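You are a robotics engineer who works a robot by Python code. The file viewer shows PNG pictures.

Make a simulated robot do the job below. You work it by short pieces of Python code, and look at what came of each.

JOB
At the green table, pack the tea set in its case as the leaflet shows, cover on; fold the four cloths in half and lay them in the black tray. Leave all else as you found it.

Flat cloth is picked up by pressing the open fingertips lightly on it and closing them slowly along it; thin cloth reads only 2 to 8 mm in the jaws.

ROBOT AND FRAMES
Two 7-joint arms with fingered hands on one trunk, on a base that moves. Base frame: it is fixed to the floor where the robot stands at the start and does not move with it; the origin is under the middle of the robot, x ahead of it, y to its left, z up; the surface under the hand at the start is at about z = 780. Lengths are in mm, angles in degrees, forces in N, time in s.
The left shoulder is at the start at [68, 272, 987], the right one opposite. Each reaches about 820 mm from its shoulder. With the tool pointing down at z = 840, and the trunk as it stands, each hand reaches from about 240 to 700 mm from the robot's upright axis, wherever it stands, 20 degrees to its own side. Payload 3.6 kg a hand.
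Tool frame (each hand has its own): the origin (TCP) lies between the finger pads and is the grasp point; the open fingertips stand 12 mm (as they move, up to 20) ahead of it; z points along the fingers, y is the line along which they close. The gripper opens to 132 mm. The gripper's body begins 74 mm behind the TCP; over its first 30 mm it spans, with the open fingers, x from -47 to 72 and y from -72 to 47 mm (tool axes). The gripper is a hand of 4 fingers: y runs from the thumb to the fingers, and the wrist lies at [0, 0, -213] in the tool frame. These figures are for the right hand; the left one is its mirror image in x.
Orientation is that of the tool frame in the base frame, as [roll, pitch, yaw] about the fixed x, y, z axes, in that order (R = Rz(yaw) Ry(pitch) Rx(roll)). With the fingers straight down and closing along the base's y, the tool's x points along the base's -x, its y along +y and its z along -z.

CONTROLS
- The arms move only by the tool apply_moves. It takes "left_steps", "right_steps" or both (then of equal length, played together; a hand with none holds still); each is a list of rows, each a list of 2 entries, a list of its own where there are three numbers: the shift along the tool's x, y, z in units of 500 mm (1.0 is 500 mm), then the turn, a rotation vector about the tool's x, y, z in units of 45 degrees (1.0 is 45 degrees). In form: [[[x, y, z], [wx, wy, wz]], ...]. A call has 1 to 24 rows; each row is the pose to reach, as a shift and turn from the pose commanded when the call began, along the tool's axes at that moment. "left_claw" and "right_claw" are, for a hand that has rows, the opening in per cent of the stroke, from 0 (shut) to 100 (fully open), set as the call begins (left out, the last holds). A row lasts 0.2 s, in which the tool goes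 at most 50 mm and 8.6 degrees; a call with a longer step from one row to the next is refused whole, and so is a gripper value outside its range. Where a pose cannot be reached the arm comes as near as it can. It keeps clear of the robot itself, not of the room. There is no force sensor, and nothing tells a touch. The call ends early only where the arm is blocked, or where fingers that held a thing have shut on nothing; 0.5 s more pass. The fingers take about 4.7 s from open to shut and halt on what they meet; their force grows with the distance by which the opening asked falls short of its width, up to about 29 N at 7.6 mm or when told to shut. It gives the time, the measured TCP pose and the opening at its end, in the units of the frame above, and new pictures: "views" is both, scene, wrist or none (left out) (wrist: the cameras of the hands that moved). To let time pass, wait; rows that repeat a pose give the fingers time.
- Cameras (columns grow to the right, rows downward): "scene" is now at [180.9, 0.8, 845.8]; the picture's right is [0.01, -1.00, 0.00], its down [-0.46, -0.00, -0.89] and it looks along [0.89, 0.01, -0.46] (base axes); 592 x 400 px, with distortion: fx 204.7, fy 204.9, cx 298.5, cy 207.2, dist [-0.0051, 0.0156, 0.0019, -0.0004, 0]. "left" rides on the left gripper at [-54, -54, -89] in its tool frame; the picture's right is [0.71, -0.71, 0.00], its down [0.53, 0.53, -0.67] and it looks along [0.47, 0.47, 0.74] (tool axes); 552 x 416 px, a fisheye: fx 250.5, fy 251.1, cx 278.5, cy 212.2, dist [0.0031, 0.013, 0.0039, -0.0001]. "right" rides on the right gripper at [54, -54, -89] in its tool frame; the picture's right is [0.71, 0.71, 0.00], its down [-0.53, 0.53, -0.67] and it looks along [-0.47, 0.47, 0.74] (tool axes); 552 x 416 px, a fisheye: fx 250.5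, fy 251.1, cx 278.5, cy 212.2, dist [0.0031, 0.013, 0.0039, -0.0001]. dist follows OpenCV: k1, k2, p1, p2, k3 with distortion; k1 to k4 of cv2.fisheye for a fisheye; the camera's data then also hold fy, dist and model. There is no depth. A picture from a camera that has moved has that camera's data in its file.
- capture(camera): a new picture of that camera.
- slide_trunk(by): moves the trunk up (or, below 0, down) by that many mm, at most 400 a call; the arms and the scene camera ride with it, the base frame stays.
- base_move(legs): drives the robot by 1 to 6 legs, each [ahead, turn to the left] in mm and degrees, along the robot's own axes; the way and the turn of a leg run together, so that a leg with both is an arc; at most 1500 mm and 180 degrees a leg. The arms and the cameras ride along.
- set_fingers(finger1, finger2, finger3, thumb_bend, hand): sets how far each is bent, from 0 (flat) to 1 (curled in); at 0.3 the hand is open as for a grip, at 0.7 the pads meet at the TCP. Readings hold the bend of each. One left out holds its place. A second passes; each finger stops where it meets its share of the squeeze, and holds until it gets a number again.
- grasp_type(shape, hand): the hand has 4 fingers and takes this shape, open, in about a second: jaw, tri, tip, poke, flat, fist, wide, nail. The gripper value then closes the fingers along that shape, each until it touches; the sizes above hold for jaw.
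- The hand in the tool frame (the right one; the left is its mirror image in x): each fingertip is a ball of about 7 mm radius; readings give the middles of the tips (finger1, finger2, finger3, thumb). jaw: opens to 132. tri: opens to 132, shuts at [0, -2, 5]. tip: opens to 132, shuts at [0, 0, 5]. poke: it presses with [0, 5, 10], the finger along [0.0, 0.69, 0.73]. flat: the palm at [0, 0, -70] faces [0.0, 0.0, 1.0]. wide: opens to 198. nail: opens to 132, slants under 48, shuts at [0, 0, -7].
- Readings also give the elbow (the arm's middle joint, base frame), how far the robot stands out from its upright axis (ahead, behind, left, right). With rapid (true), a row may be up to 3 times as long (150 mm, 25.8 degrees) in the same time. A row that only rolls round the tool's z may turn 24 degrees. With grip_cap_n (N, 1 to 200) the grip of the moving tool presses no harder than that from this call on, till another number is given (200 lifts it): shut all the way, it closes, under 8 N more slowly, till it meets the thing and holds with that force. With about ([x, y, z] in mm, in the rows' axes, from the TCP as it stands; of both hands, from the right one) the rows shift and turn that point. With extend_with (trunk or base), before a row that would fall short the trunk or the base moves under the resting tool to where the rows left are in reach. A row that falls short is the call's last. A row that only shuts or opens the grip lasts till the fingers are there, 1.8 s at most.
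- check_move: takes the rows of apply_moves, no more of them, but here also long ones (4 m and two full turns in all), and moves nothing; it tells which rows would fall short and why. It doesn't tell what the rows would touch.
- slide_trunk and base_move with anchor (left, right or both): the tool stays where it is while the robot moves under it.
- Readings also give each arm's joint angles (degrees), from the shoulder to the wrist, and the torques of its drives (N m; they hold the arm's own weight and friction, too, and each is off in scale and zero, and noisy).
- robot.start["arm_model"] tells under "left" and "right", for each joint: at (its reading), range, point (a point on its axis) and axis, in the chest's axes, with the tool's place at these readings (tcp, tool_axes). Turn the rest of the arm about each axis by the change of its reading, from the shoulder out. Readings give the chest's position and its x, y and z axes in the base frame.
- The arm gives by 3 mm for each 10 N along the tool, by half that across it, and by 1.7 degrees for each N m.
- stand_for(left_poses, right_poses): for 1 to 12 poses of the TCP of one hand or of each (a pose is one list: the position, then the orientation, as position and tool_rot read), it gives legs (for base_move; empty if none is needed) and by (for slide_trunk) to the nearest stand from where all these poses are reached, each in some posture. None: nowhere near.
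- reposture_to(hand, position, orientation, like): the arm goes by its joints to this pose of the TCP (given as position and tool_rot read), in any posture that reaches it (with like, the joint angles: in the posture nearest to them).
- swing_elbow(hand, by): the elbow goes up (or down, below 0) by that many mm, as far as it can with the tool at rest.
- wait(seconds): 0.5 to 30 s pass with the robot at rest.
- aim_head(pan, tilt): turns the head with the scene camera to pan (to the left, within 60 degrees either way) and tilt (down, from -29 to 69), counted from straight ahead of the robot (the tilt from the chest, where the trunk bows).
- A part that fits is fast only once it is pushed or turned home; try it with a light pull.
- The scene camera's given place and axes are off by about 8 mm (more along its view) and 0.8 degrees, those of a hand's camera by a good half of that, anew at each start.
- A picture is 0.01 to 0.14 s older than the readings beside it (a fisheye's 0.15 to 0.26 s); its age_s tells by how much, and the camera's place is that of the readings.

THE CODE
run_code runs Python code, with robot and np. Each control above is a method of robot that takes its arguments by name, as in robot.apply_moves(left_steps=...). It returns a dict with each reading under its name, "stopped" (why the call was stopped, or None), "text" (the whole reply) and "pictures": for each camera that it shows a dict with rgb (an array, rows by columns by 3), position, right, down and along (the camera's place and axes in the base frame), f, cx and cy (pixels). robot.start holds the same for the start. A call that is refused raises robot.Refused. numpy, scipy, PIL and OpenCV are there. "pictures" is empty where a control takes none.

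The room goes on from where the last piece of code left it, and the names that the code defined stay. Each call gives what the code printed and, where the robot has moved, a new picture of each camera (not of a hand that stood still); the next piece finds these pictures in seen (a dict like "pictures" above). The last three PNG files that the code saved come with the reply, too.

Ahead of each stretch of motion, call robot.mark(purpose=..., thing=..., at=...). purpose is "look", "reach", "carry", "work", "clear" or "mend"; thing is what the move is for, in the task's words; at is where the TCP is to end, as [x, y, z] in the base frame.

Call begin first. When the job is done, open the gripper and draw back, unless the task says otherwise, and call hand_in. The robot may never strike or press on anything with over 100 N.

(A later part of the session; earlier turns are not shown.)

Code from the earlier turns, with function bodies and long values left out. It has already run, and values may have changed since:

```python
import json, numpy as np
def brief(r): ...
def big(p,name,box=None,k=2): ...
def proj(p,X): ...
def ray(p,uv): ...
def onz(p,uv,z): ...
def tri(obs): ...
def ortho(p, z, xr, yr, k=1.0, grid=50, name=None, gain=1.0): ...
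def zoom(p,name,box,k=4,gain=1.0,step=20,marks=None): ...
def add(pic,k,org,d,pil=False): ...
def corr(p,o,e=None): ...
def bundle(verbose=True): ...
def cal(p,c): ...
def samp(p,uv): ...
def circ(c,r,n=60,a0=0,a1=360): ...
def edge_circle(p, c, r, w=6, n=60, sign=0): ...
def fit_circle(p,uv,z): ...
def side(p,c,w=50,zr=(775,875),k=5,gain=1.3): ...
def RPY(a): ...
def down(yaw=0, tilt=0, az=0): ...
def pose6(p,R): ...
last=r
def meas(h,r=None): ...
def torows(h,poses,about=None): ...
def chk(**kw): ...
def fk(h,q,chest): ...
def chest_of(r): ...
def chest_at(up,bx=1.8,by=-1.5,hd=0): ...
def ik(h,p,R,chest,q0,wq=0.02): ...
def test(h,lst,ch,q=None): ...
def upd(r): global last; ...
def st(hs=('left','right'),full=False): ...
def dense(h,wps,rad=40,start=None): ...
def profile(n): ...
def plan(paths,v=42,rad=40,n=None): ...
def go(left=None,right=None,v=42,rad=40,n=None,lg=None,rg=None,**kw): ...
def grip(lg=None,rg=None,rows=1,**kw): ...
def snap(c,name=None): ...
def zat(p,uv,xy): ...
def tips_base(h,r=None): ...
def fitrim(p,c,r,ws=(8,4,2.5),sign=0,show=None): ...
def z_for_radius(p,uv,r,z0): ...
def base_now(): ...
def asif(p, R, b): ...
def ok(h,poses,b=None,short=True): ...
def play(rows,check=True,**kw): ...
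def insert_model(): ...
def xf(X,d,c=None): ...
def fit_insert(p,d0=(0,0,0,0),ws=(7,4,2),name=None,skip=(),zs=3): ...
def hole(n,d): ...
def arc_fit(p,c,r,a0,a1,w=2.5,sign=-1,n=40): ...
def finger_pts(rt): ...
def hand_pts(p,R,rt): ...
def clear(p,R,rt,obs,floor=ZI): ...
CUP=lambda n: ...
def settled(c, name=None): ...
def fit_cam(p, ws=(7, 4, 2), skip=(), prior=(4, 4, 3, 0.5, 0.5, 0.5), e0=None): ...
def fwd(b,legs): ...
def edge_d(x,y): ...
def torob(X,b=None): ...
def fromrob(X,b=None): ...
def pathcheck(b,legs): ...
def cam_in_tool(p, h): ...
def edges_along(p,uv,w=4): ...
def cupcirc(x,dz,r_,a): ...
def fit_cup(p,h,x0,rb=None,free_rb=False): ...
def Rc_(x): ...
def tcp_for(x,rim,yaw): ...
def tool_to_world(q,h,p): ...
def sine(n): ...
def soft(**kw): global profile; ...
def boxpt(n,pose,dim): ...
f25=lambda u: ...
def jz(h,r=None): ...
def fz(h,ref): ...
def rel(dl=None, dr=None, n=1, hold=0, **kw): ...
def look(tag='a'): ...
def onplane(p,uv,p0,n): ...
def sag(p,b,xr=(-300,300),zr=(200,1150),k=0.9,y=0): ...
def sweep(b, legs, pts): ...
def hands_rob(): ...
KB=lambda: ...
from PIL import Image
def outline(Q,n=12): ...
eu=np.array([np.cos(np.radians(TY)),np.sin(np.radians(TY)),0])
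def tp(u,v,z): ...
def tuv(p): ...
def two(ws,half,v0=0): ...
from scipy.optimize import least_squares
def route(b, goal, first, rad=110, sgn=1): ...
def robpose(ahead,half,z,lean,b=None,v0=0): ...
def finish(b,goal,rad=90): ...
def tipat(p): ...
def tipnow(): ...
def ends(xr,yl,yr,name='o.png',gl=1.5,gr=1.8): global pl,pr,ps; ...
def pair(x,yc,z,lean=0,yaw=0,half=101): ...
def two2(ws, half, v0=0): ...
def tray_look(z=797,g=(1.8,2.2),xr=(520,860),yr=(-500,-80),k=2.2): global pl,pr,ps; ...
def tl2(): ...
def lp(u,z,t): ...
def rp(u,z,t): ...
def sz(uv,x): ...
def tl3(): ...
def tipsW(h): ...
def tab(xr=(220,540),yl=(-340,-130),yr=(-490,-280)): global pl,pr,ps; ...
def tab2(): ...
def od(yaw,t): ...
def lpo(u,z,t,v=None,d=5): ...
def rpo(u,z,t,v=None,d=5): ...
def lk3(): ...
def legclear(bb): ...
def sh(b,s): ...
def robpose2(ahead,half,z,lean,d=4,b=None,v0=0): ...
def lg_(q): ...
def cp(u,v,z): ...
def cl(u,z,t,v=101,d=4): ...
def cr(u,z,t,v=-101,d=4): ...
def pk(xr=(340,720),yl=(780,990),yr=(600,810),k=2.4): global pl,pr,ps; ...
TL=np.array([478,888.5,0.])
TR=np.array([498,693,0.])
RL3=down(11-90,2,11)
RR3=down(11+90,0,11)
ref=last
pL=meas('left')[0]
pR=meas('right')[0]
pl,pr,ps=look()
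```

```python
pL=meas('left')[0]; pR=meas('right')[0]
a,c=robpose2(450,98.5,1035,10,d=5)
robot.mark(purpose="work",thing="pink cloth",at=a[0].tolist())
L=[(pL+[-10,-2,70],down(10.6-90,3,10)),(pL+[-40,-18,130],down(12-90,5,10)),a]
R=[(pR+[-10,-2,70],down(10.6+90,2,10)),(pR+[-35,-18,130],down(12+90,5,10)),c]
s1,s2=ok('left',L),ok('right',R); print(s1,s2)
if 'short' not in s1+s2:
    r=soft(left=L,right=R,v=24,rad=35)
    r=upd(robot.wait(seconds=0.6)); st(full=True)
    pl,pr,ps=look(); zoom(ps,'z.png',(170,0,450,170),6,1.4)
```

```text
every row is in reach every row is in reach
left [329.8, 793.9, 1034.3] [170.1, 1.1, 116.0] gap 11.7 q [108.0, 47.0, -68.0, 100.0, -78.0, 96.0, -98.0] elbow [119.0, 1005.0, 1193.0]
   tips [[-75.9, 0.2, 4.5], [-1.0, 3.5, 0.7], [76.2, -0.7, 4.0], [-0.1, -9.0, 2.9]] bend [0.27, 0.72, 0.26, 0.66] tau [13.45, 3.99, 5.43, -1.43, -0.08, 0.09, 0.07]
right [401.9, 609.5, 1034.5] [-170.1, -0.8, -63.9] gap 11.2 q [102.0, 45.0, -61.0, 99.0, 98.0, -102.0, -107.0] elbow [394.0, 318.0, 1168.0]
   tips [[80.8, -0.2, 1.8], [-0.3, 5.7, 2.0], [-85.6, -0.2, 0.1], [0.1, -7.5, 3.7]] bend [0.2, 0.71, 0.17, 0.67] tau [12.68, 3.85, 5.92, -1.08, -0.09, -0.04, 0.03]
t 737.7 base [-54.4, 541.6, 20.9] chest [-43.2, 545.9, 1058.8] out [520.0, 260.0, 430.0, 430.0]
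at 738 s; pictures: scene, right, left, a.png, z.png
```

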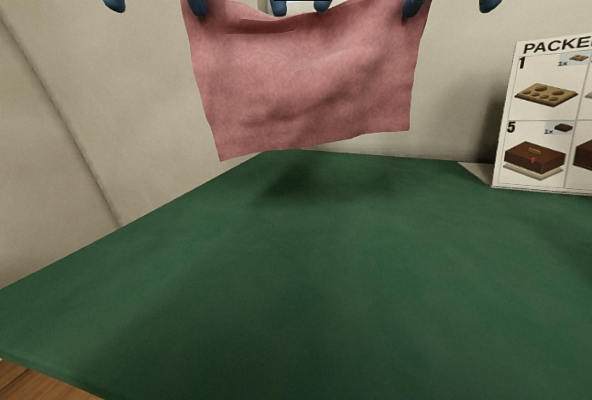

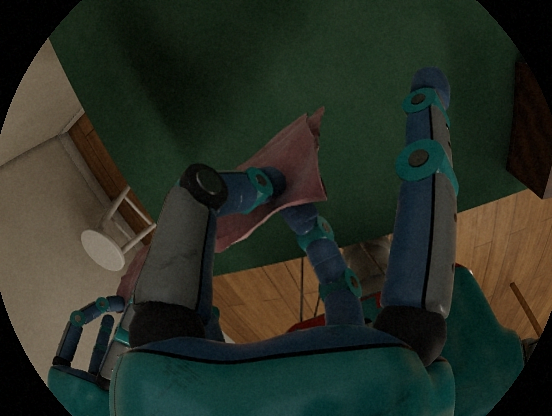

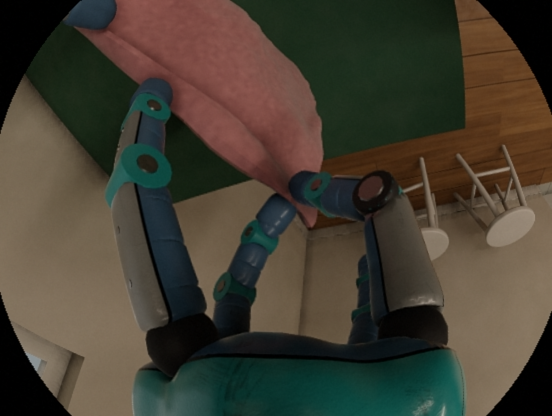

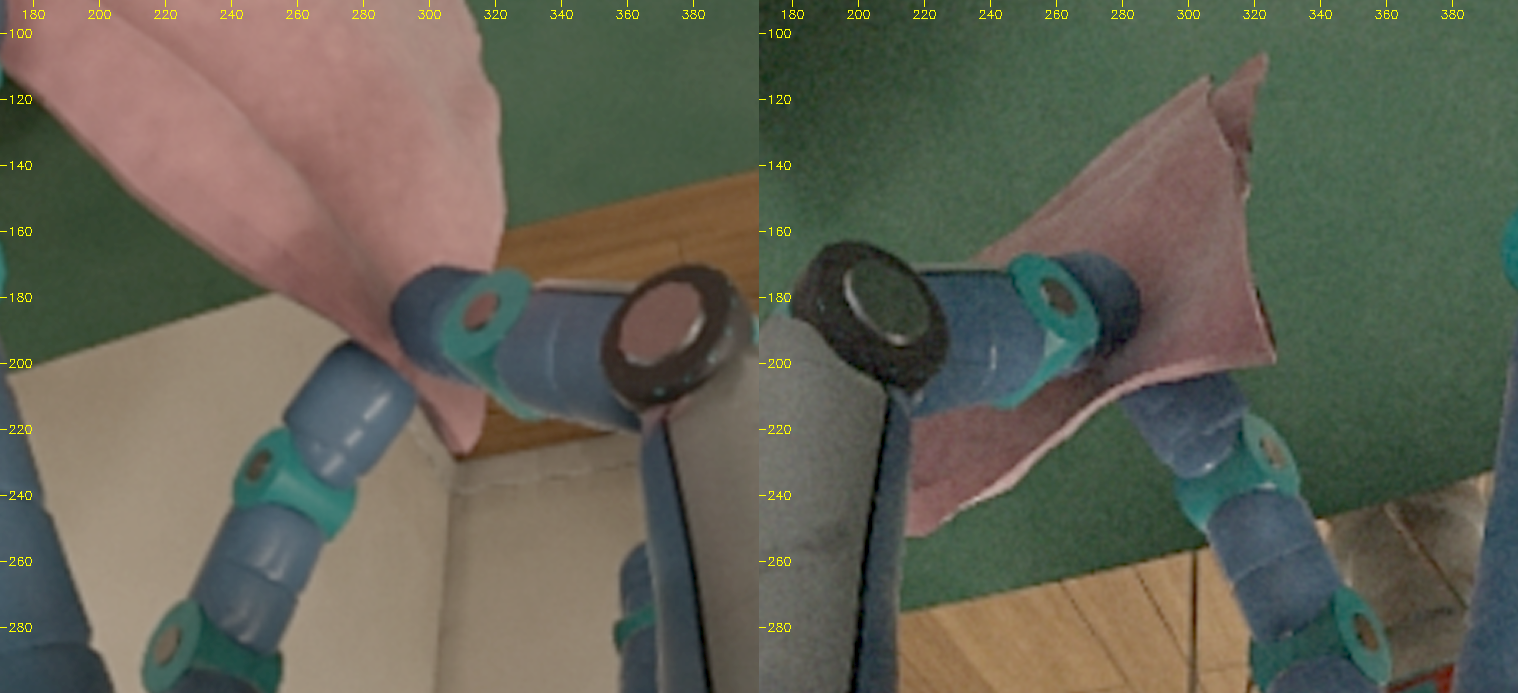

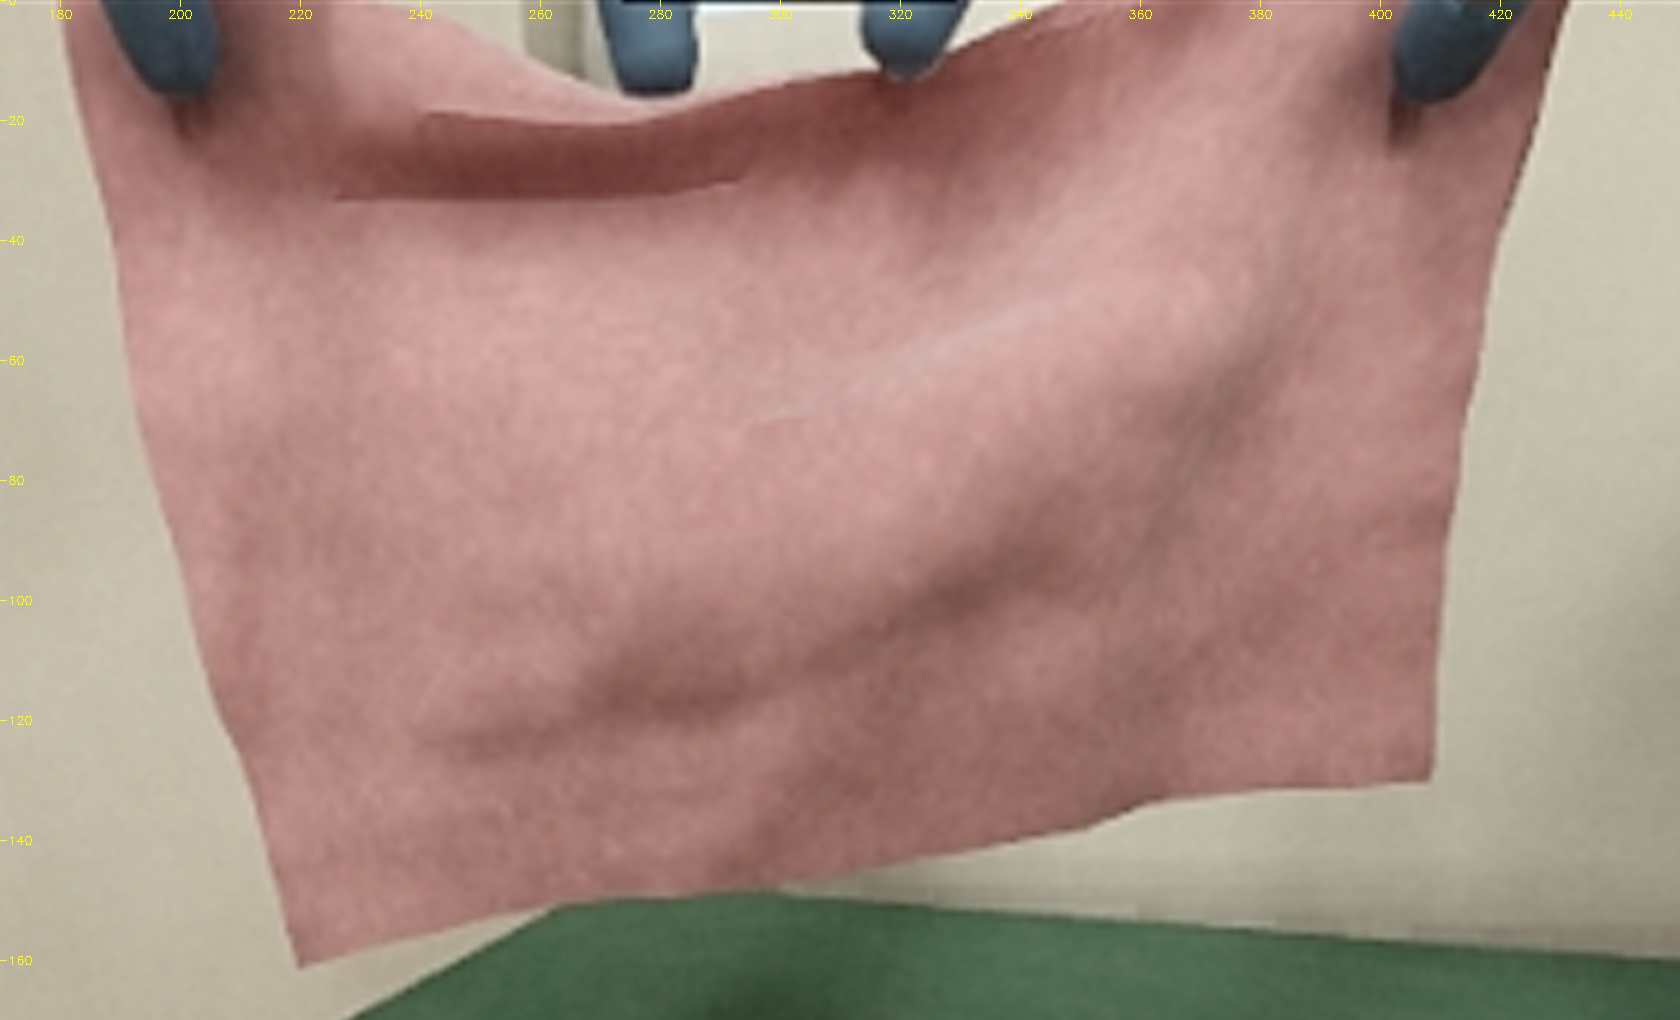

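```python
b=base_now(); n=np.array([np.cos(np.radians(b[2])),np.sin(np.radians(b[2])),0])
X,e=tri([(ps,(408.5,130)),(pr,(324,107))]); print('RN',X,torob(X),e)
for ah in (440,450,460):
    p0=fromrob((ah,0,0))
    for nm,uv in (('LN',(219.5,161)),('RN',(408.5,130))):
        d=ray(ps,uv); t=((p0-ps['position'])@n)/(d@n); print(ah,nm,np.round(torob(ps['position']+t*d)))
for z in (935,945,955): print('RF',z,np.round(torob(onz(pr,(307,113),z))))
for z in (1040,1050,1060): print('Rtop',z,np.round(torob(onz(pr,(326,200),z))),'Ltop',np.round(torob(onz(pl,(312,227),z))))
print(torob(meas('left')[0]),torob(meas('right')[0]))
```

```text
RN [417.0047507  579.1695081  917.15154325] [ 453.79089848 -133.07038507  917.15154325] [array([-2.7, -0.1]), array([ 3.6, -0.5])]
440 LN [440. 109. 879.]
440 RN [ 440. -130.  919.]
450 LN [450. 113. 876.]
450 RN [ 450. -135.  918.]
460 LN [460. 117. 873.]
460 RN [ 460. -140.  916.]
RF 935 [ 462. -118.  935.]
RF 945 [ 464. -119.  945.]
RF 955 [ 465. -121.  955.]
Rtop 1040 [ 444. -117. 1040.] Ltop [ 446.  114. 1040.]
Rtop 1050 [ 450. -120. 1050.] Ltop [ 438.  104. 1050.]
Rtop 1060 [ 455. -123. 1060.] Ltop [ 431.   94. 1060.]
[ 448.92635626   98.64104953 1034.3       ] [ 450.50001179  -99.34706528 1034.5       ]
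at 738 s; pictures: none, as the robot has not moved
```

```python
b=base_now()
pts=[np.array([450,v,880.]) for v in (-135,-60,0,60,120)]+[np.array([475,120,880.])]
legs=[[-270,0],[0,-98]]
print(pathcheck(b,legs),sweep(b,legs,pts))
bd=fwd(b,[[-200,0]])[-1]; print('with drift',sweep(bd,[[0,-98]],pts))
robot.mark(purpose="carry",thing="pink cloth",at=tp(-12,110,960).tolist())
r=upd(robot.base_move(legs=legs)); st()
```

```text
([[-307.0, 445.0, 21.0], [-307.0, 445.0, -77.0]], 'leg clearance', 55, 'min edge d', 208) 75
with drift 23
left [-13.6, 47.3, 1034.8] [169.7, 1.3, 20.7] gap 11.7 q [108.0, 46.0, -68.0, 100.0, -78.0, 96.0, -97.0] elbow [214.0, 235.0, 1193.0]
right [-204.7, -6.5, 1035.3] [-170.1, -1.0, -159.2] gap 11.2 q [102.0, 45.0, -61.0, 100.0, 98.0, -102.0, -107.0] elbow [-497.0, 27.0, 1168.0]
t 744.5 base [-231.0, 454.5, -74.4] chest [-223.9, 443.0, 1058.8] out [520.0, 250.0, 430.0, 430.0]
at 745 s; pictures: scene, right, left
```

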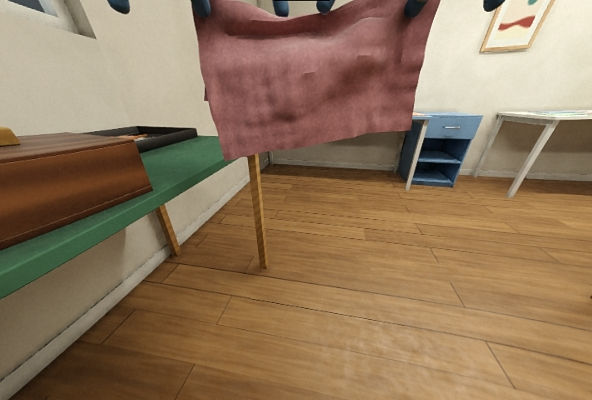

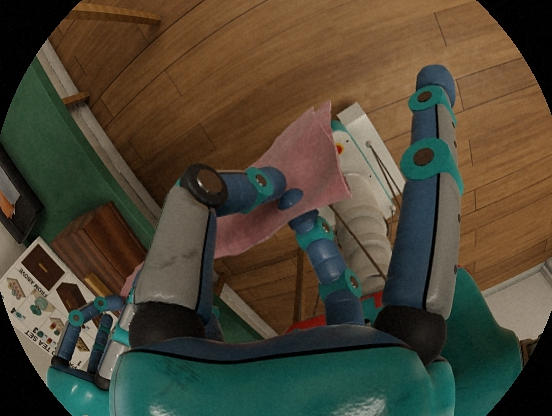

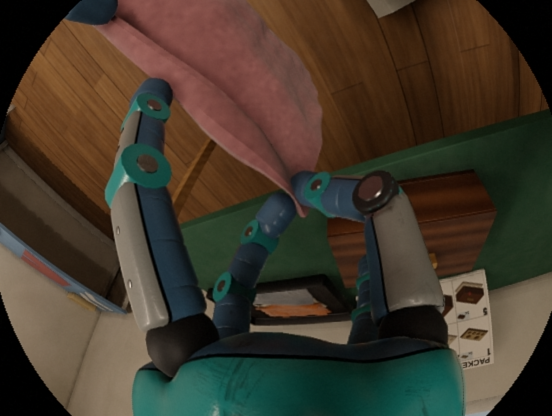

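```python
b=base_now()
GT=np.array([30,-288,5.5])
pre=np.array([GT[0]-100*np.cos(np.radians(5.5))-4,GT[1]-100*np.sin(np.radians(5.5))+58,5.5])
def lg_(q): return [[150,q[0]],[q[1],0],[abs(np.radians(q[2]))*95,q[2]]]
q=least_squares(lambda q:(fwd(b,lg_(q))[-1]-pre)*[1,1,5],[-10,480,90]).x
legs=[[round(float(a),1),round(float(c),1)] for a,c in lg_(q)]
print(legs,pathcheck(b,legs),sweep(b,legs,pts))
bd=b+[4,-58,0]; print(pathcheck(bd,legs),sweep(bd,legs,pts))
r=upd(robot.base_move(legs=legs)); st()
print(edge_d(*base_now()[:2]),legclear(base_now()))
```

```text
[[150.0, -12.0], [458.7, 0.0], [152.4, 91.9]] ([[-206.0, 307.0, -86.0], [-177.0, -151.0, -86.0], [-73.0, -240.0, 6.0]], 'leg clearance', 126, 'min edge d', 282) 55
([[-202.0, 249.0, -86.0], [-173.0, -209.0, -86.0], [-69.0, -298.0, 6.0]], 'leg clearance', 80, 'min edge d', 283) 113
left [376.0, -201.9, 1035.9] [169.7, 1.1, 96.5] gap 11.7 q [107.0, 47.0, -68.0, 100.0, -78.0, 96.0, -97.0] elbow [250.0, 71.0, 1193.0]
right [383.0, -399.9, 1035.5] [-170.1, -0.7, -83.4] gap 11.2 q [102.0, 45.0, -61.0, 99.0, 98.0, -102.0, -107.0] elbow [280.0, -669.0, 1168.0]
t 756.0 base [-74.7, -311.1, 1.5] chest [-58.0, -311.3, 1059.0] out [510.0, 260.0, 430.0, 440.0]
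289.8575644541864 77.39644899334156
at 756 s; pictures: scene, right, left
```

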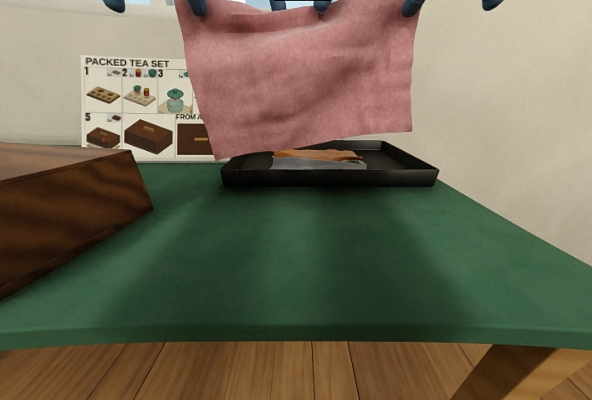

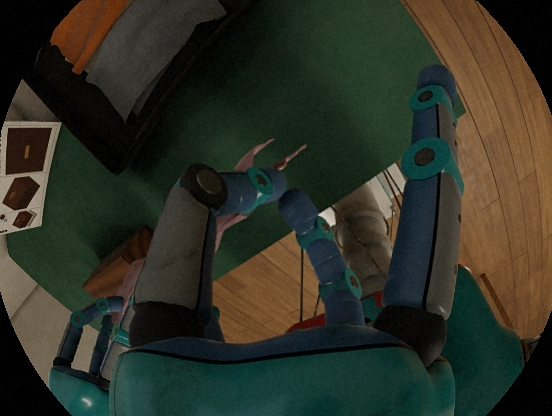

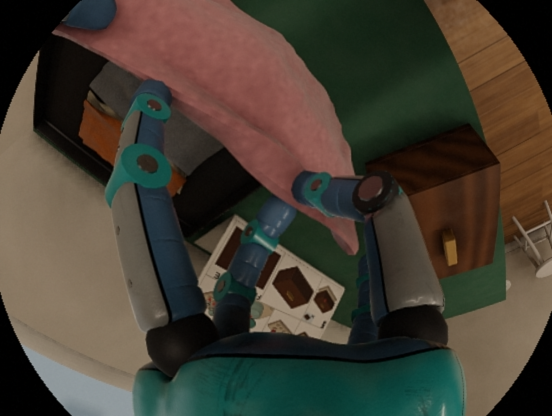

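```python
legs=[[105,6]]
print(pathcheck(base_now(),legs))
r=upd(robot.base_move(legs=legs)); r=upd(robot.wait(seconds=0.5)); st()
print(edge_d(*base_now()[:2]),legclear(base_now()))
pl,pr,ps=look()
ortho(pr,797,(500,860),(-500,-80),k=2.4,gain=2,name='o.png')
print(tuv(meas('left')[0]),tuv(meas('right')[0]))
```

```text
([[30.0, -303.0, 7.0]], 'leg clearance', 46, 'min edge d', 185)
left [471.0, -151.4, 1034.6] [169.9, 1.3, 102.4] gap 11.7 q [107.0, 47.0, -68.0, 100.0, -78.0, 96.0, -97.0] elbow [316.0, 105.0, 1192.0]
right [497.6, -347.4, 1034.9] [-170.2, -0.9, -77.5] gap 11.2 q [102.0, 45.0, -61.0, 99.0, 98.0, -102.0, -107.0] elbow [422.0, -628.0, 1168.0]
t 761.1 base [35.7, -306.9, 7.5] chest [50.1, -304.4, 1058.8] out [520.0, 260.0, 430.0, 430.0]
179.5116156653175 52.96777722148124
[-190.3  176.9] [-180.9  -20.7]
at 762 s; pictures: scene, right, left, a.png, o.png
```

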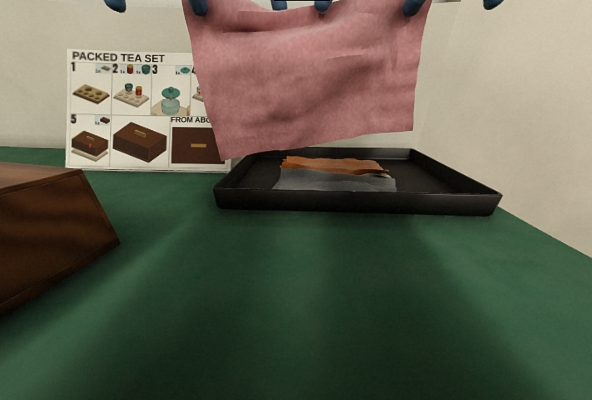

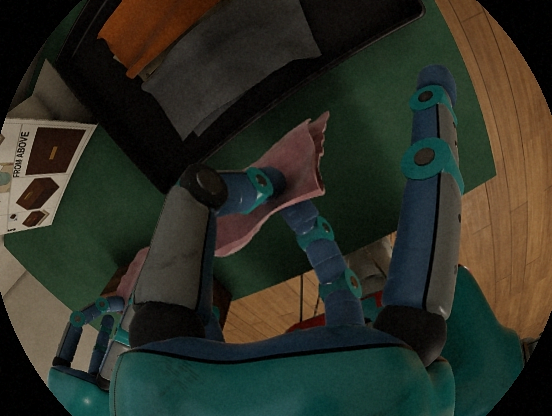

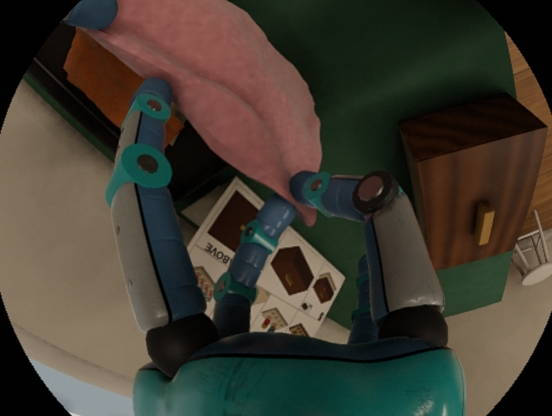

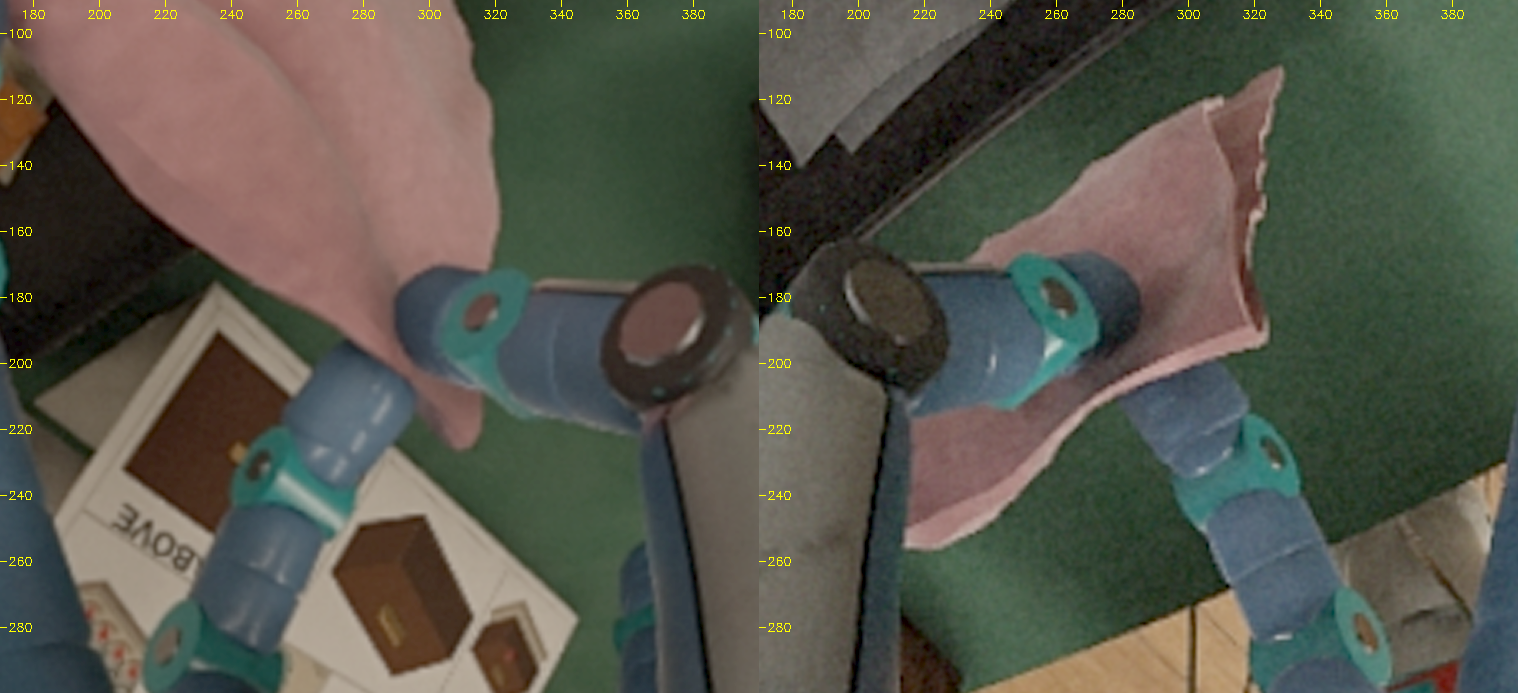

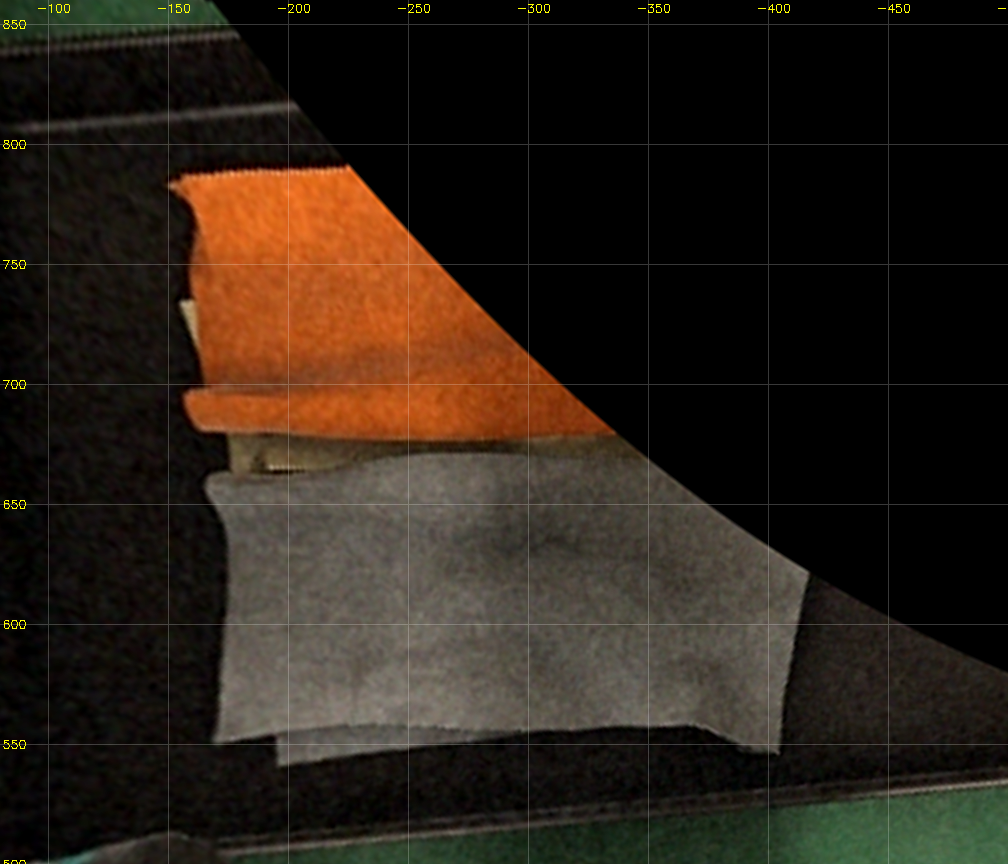

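```python
V0=14; half=98.5
L=[lpo(-110,1025,12,v=140),lpo(-30,1000,16),lpo(-9,980,16)]
R=[rpo(-105,1025,12,v=-57),rpo(-30,1000,16),rpo(-9,980,16)]
s1,s2=ok('left',L+[lpo(-8,889,14)]),ok('right',R+[rpo(-8,889,14)]); print(s1,s2)
robot.mark(purpose="carry",thing="pink cloth",at=tp(-9,V0+half,980).tolist())
if 'short' not in s1+s2:
    r=soft(left=L,right=R,v=26,rad=40)
    r=upd(robot.wait(seconds=0.8))
    def lk4():
        global pl,pr,ps
        tray_look(xr=(500,760),k=2.2); zoom(ps,'s.png',(240,60,440,220),8,1.5,step=10)
        Image.fromarray(np.hstack([zoom(pl,None,(180,20,480,260),3.0,1.8),zoom(pr,None,(90,70,390,310),3.0,2.0)])).save('a.png')
        print([ (tuv(meas(h)[0]),meas(h)[0][2],last[h+'_finger_gap']) for h in ('left','right')])
    lk4()
```

```text
every row is in reach every row is in reach
[(array([ -9., 113.]), np.float64(980.6), 11.7), (array([ -8.7, -84.9]), np.float64(980.3), 11.2)]
at 767 s; pictures: scene, right, left, o.png, s.png, a.png
```

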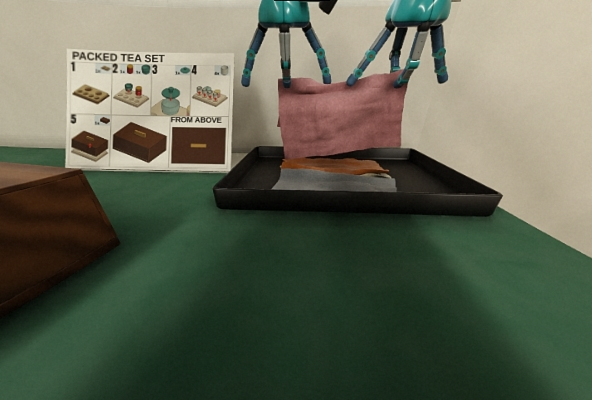

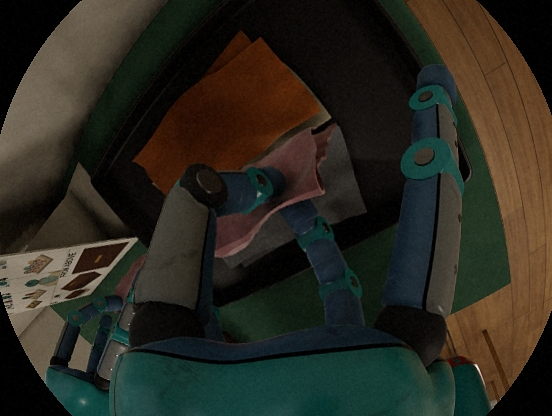

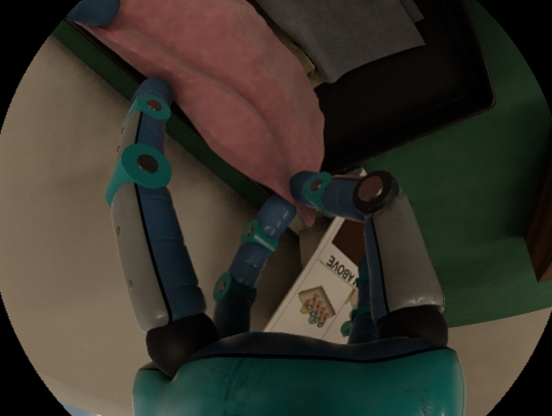

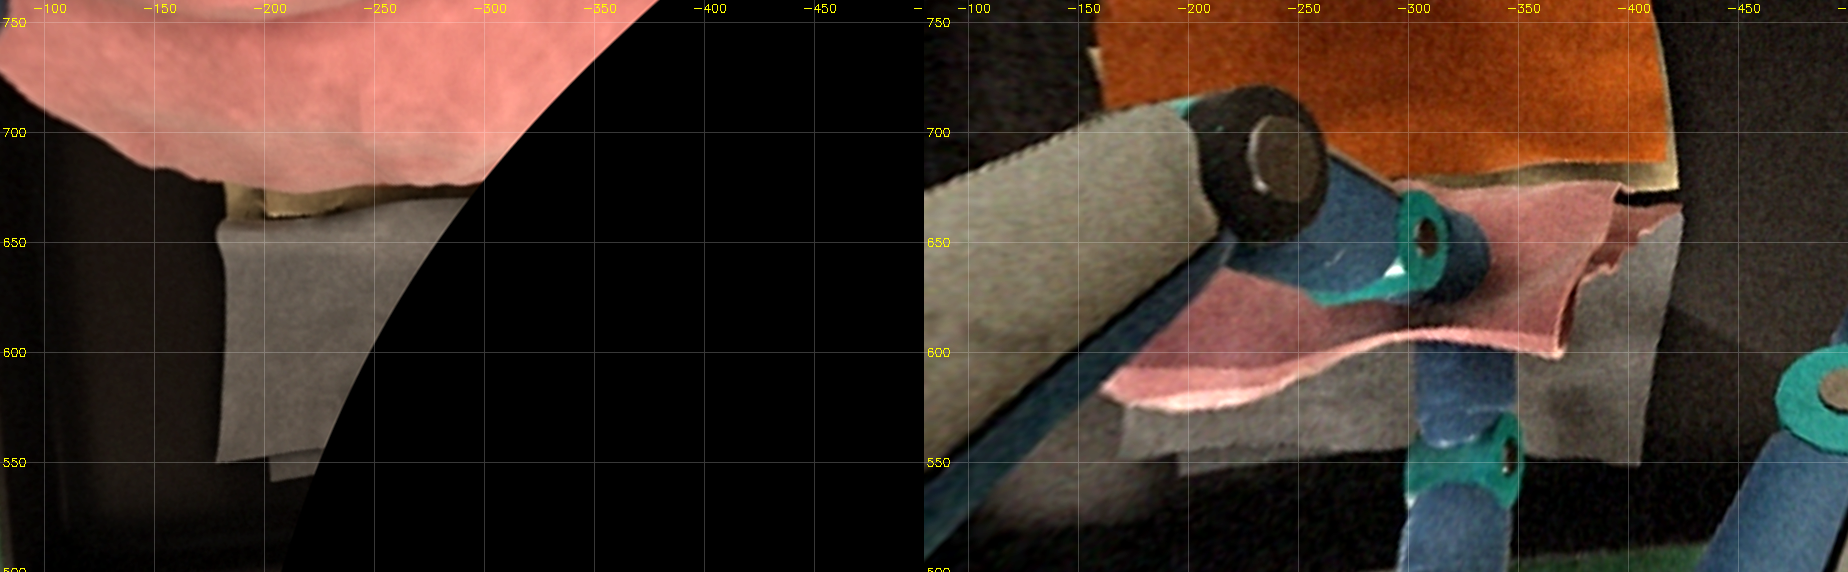

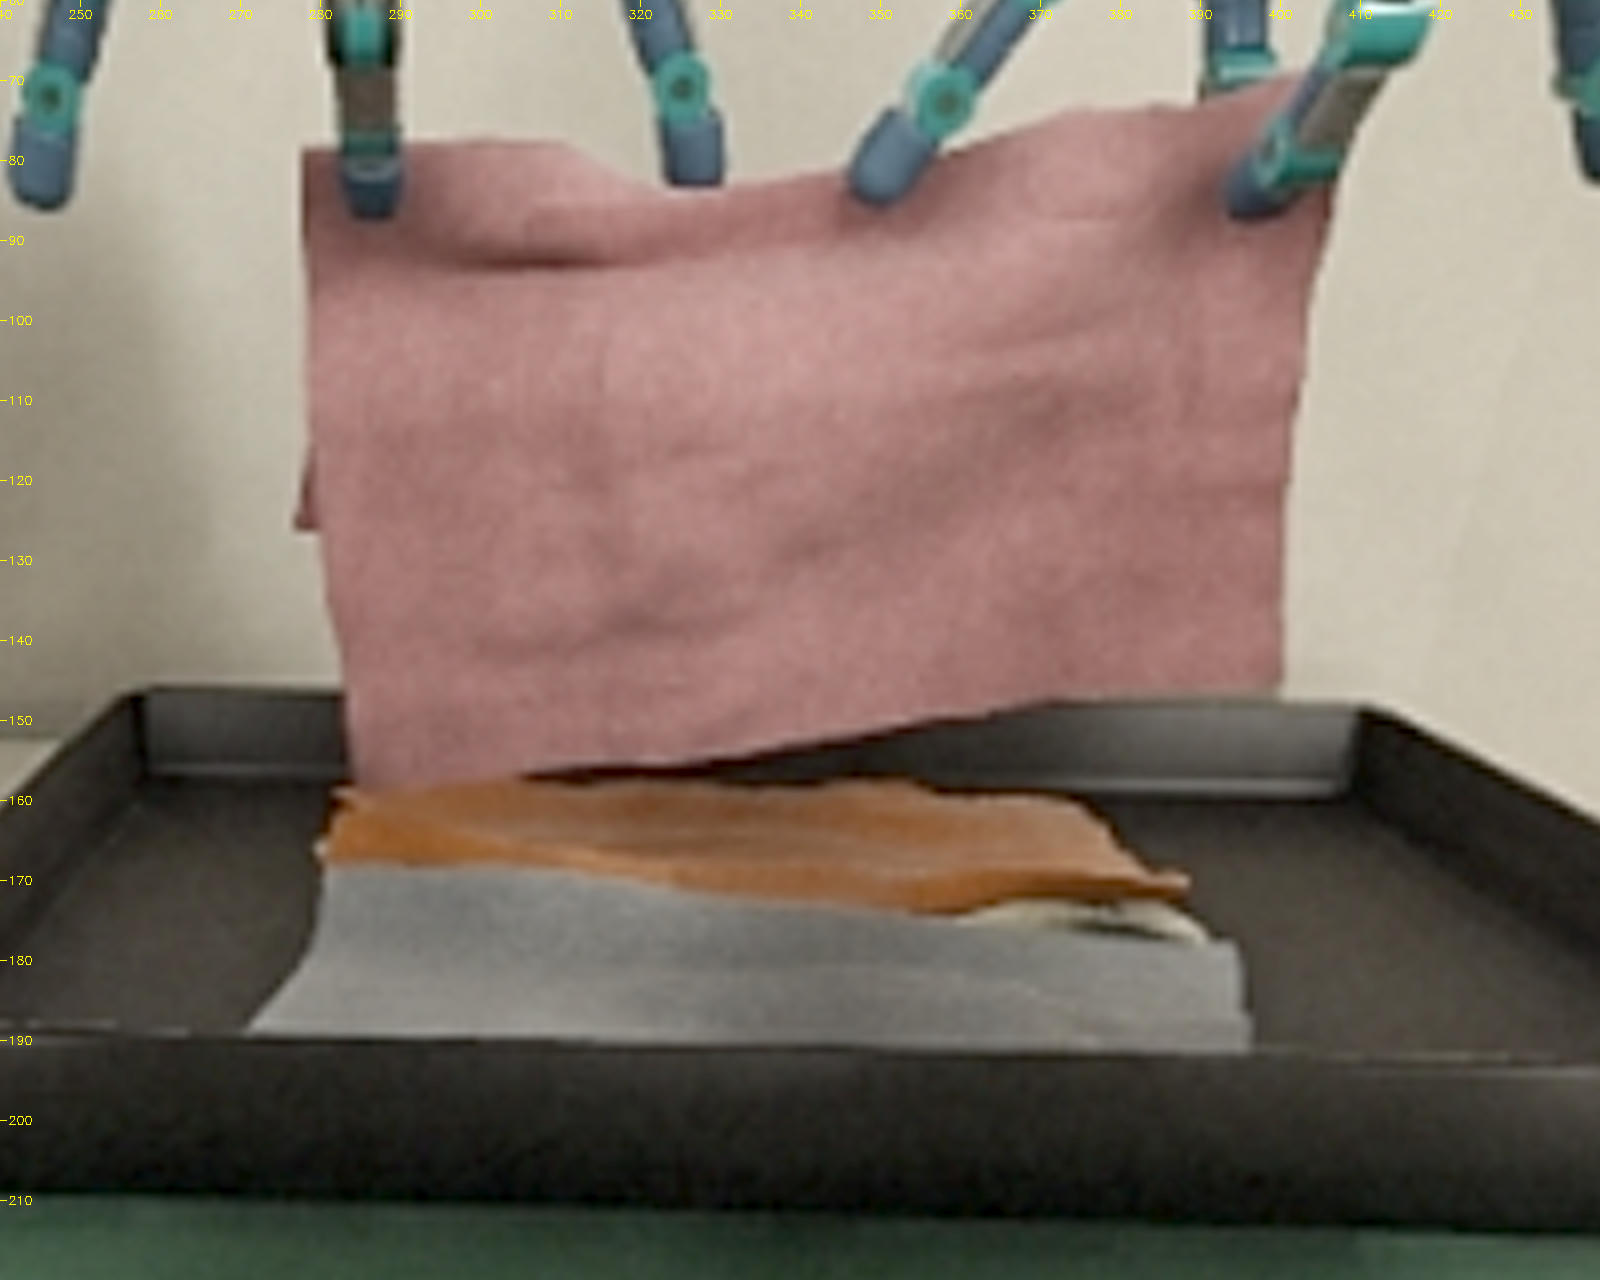

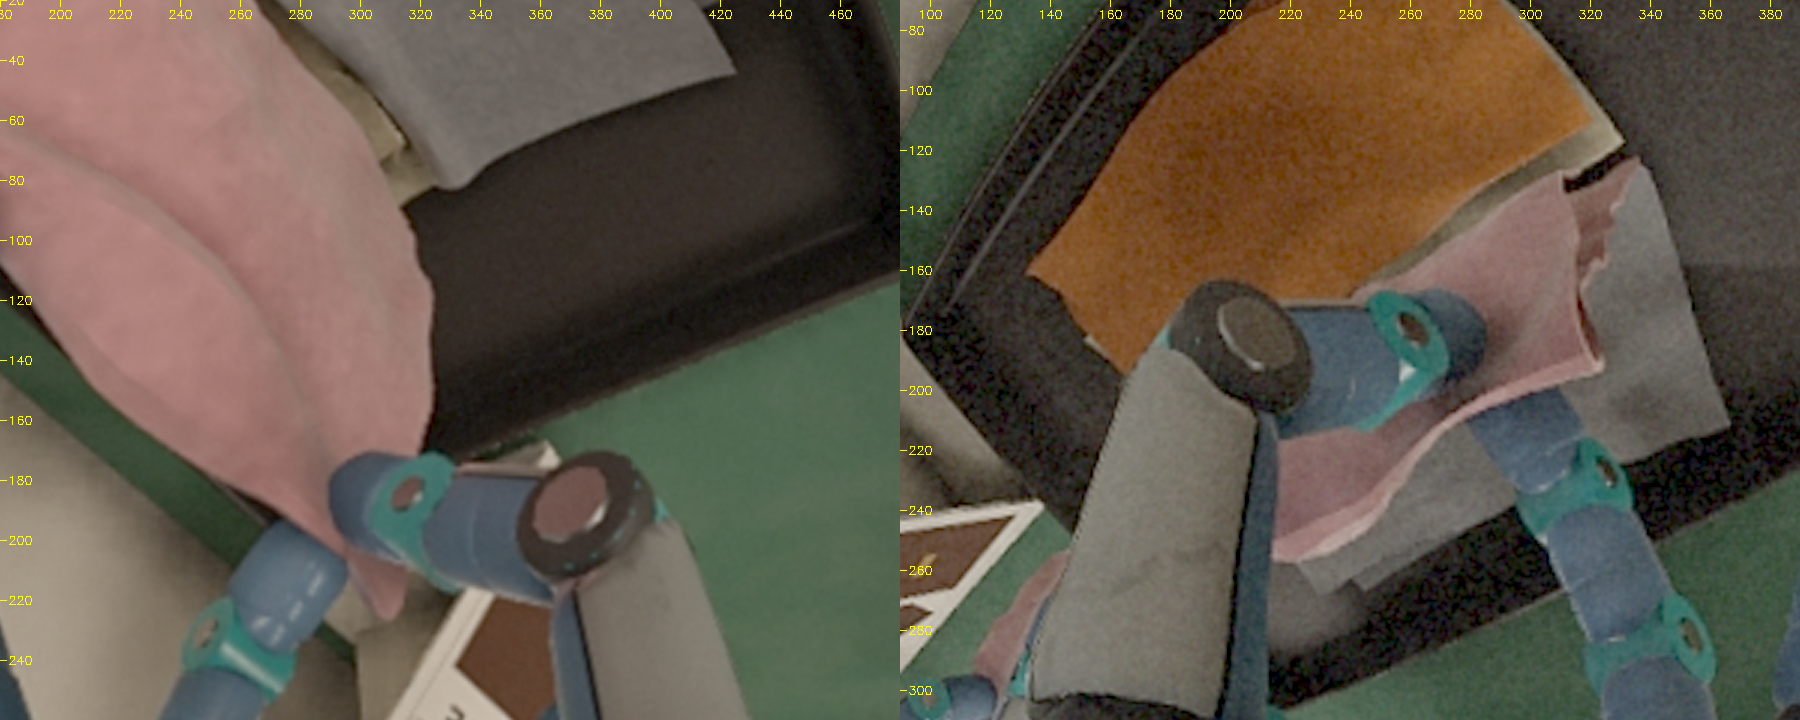

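```python
X,e=tri([(ps,(400.5,145.5)),(pr,(336,122))]); print('RN',np.round(X),tuv(X),e)
X,e=tri([(ps,(407,68)),(pr,(324,193))]); print('Rtop',np.round(X),tuv(X),e)
X,e=tri([(ps,(278,78.5)),(pl,(310,225))]); print('Ltop',np.round(X),tuv(X),e)
for u in (-10,0,10,20):
    out=[]
    for nm,uv in (('LF',(277,126)),('LN',(284.5,158.5))):
        X=onplane(ps,uv,tp(u,0,0),eu); out.append((nm,tuv(X).tolist(),round(X[2])))
    print(u,out)
for z in (870,880,890): print('RF',z,tuv(onz(pr,(311,127),z)))
zoom(ps,'z.png',(270,140,330,180),20,1.3,step=5)
```

```text
RN [ 676. -431.  864.] [ -10.2 -119.5] [array([-1.5, -0.1]), array([ 3.4, -0.7])]
Rtop [ 678. -416.  998.] [  -7.5 -104.8] [array([1.4, 0.1]), array([-6.2,  1.7])]
Ltop [ 655. -182.  983.] [ -9.3 130.6] [array([0.2, 0.2]), array([0.5, 1. ])]
-10 [('LF', [-10.0, 136.8], 899), ('LN', [-10.0, 123.2], 831)]
0 [('LF', [0.0, 138.4], 898), ('LN', [-0.0, 124.4], 829)]
10 [('LF', [10.0, 139.9], 897), ('LN', [10.0, 125.6], 826)]
20 [('LF', [20.0, 141.4], 895), ('LN', [20.0, 126.8], 823)]
RF 870 [  0.4 -97.4]
RF 880 [  1.5 -98.9]
RF 890 [   2.5 -100.5]
at 767 s; pictures: z.png
```

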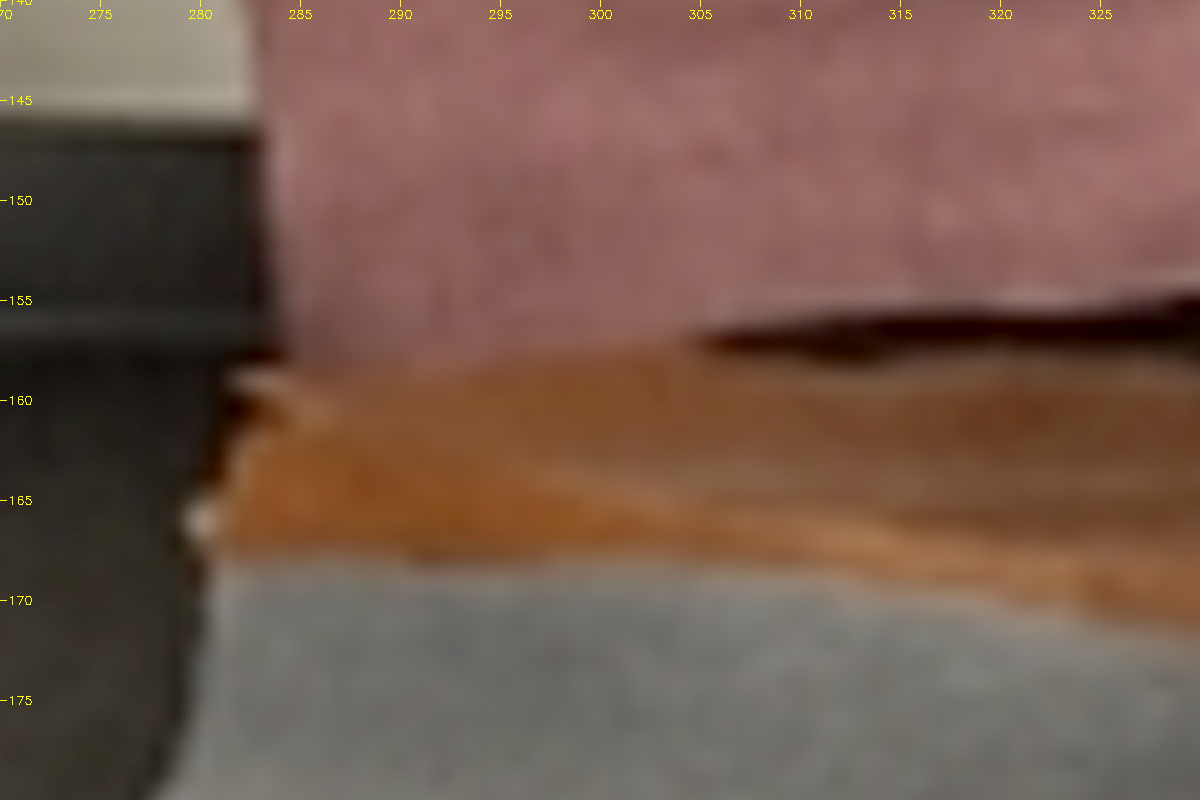

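```python
robot.mark(purpose="carry",thing="pink cloth",at=tp(-20,102,891).tolist())
L=[lpo(-13,962,15,v=119),lpo(-15,951,15,v=119),lpo(-39,925,14,v=119),lpo(-47,911,13,v=119)]
R=[rpo(-6,962,15,v=-78),rpo(-6,945,15,v=-78),rpo(-6,922,14,v=-77),rpo(-9,911,13,v=-76)]
r=soft(left=L,right=R,v=11,rad=6)
r=upd(robot.wait(seconds=0.5))
lk4()
```

```text
[(array([-47. , 118.1]), np.float64(910.7), 11.7), (array([ -8.9, -75.2]), np.float64(911.2), 11.2)]
at 770 s; pictures: scene, right, left, o.png, s.png, a.png
```

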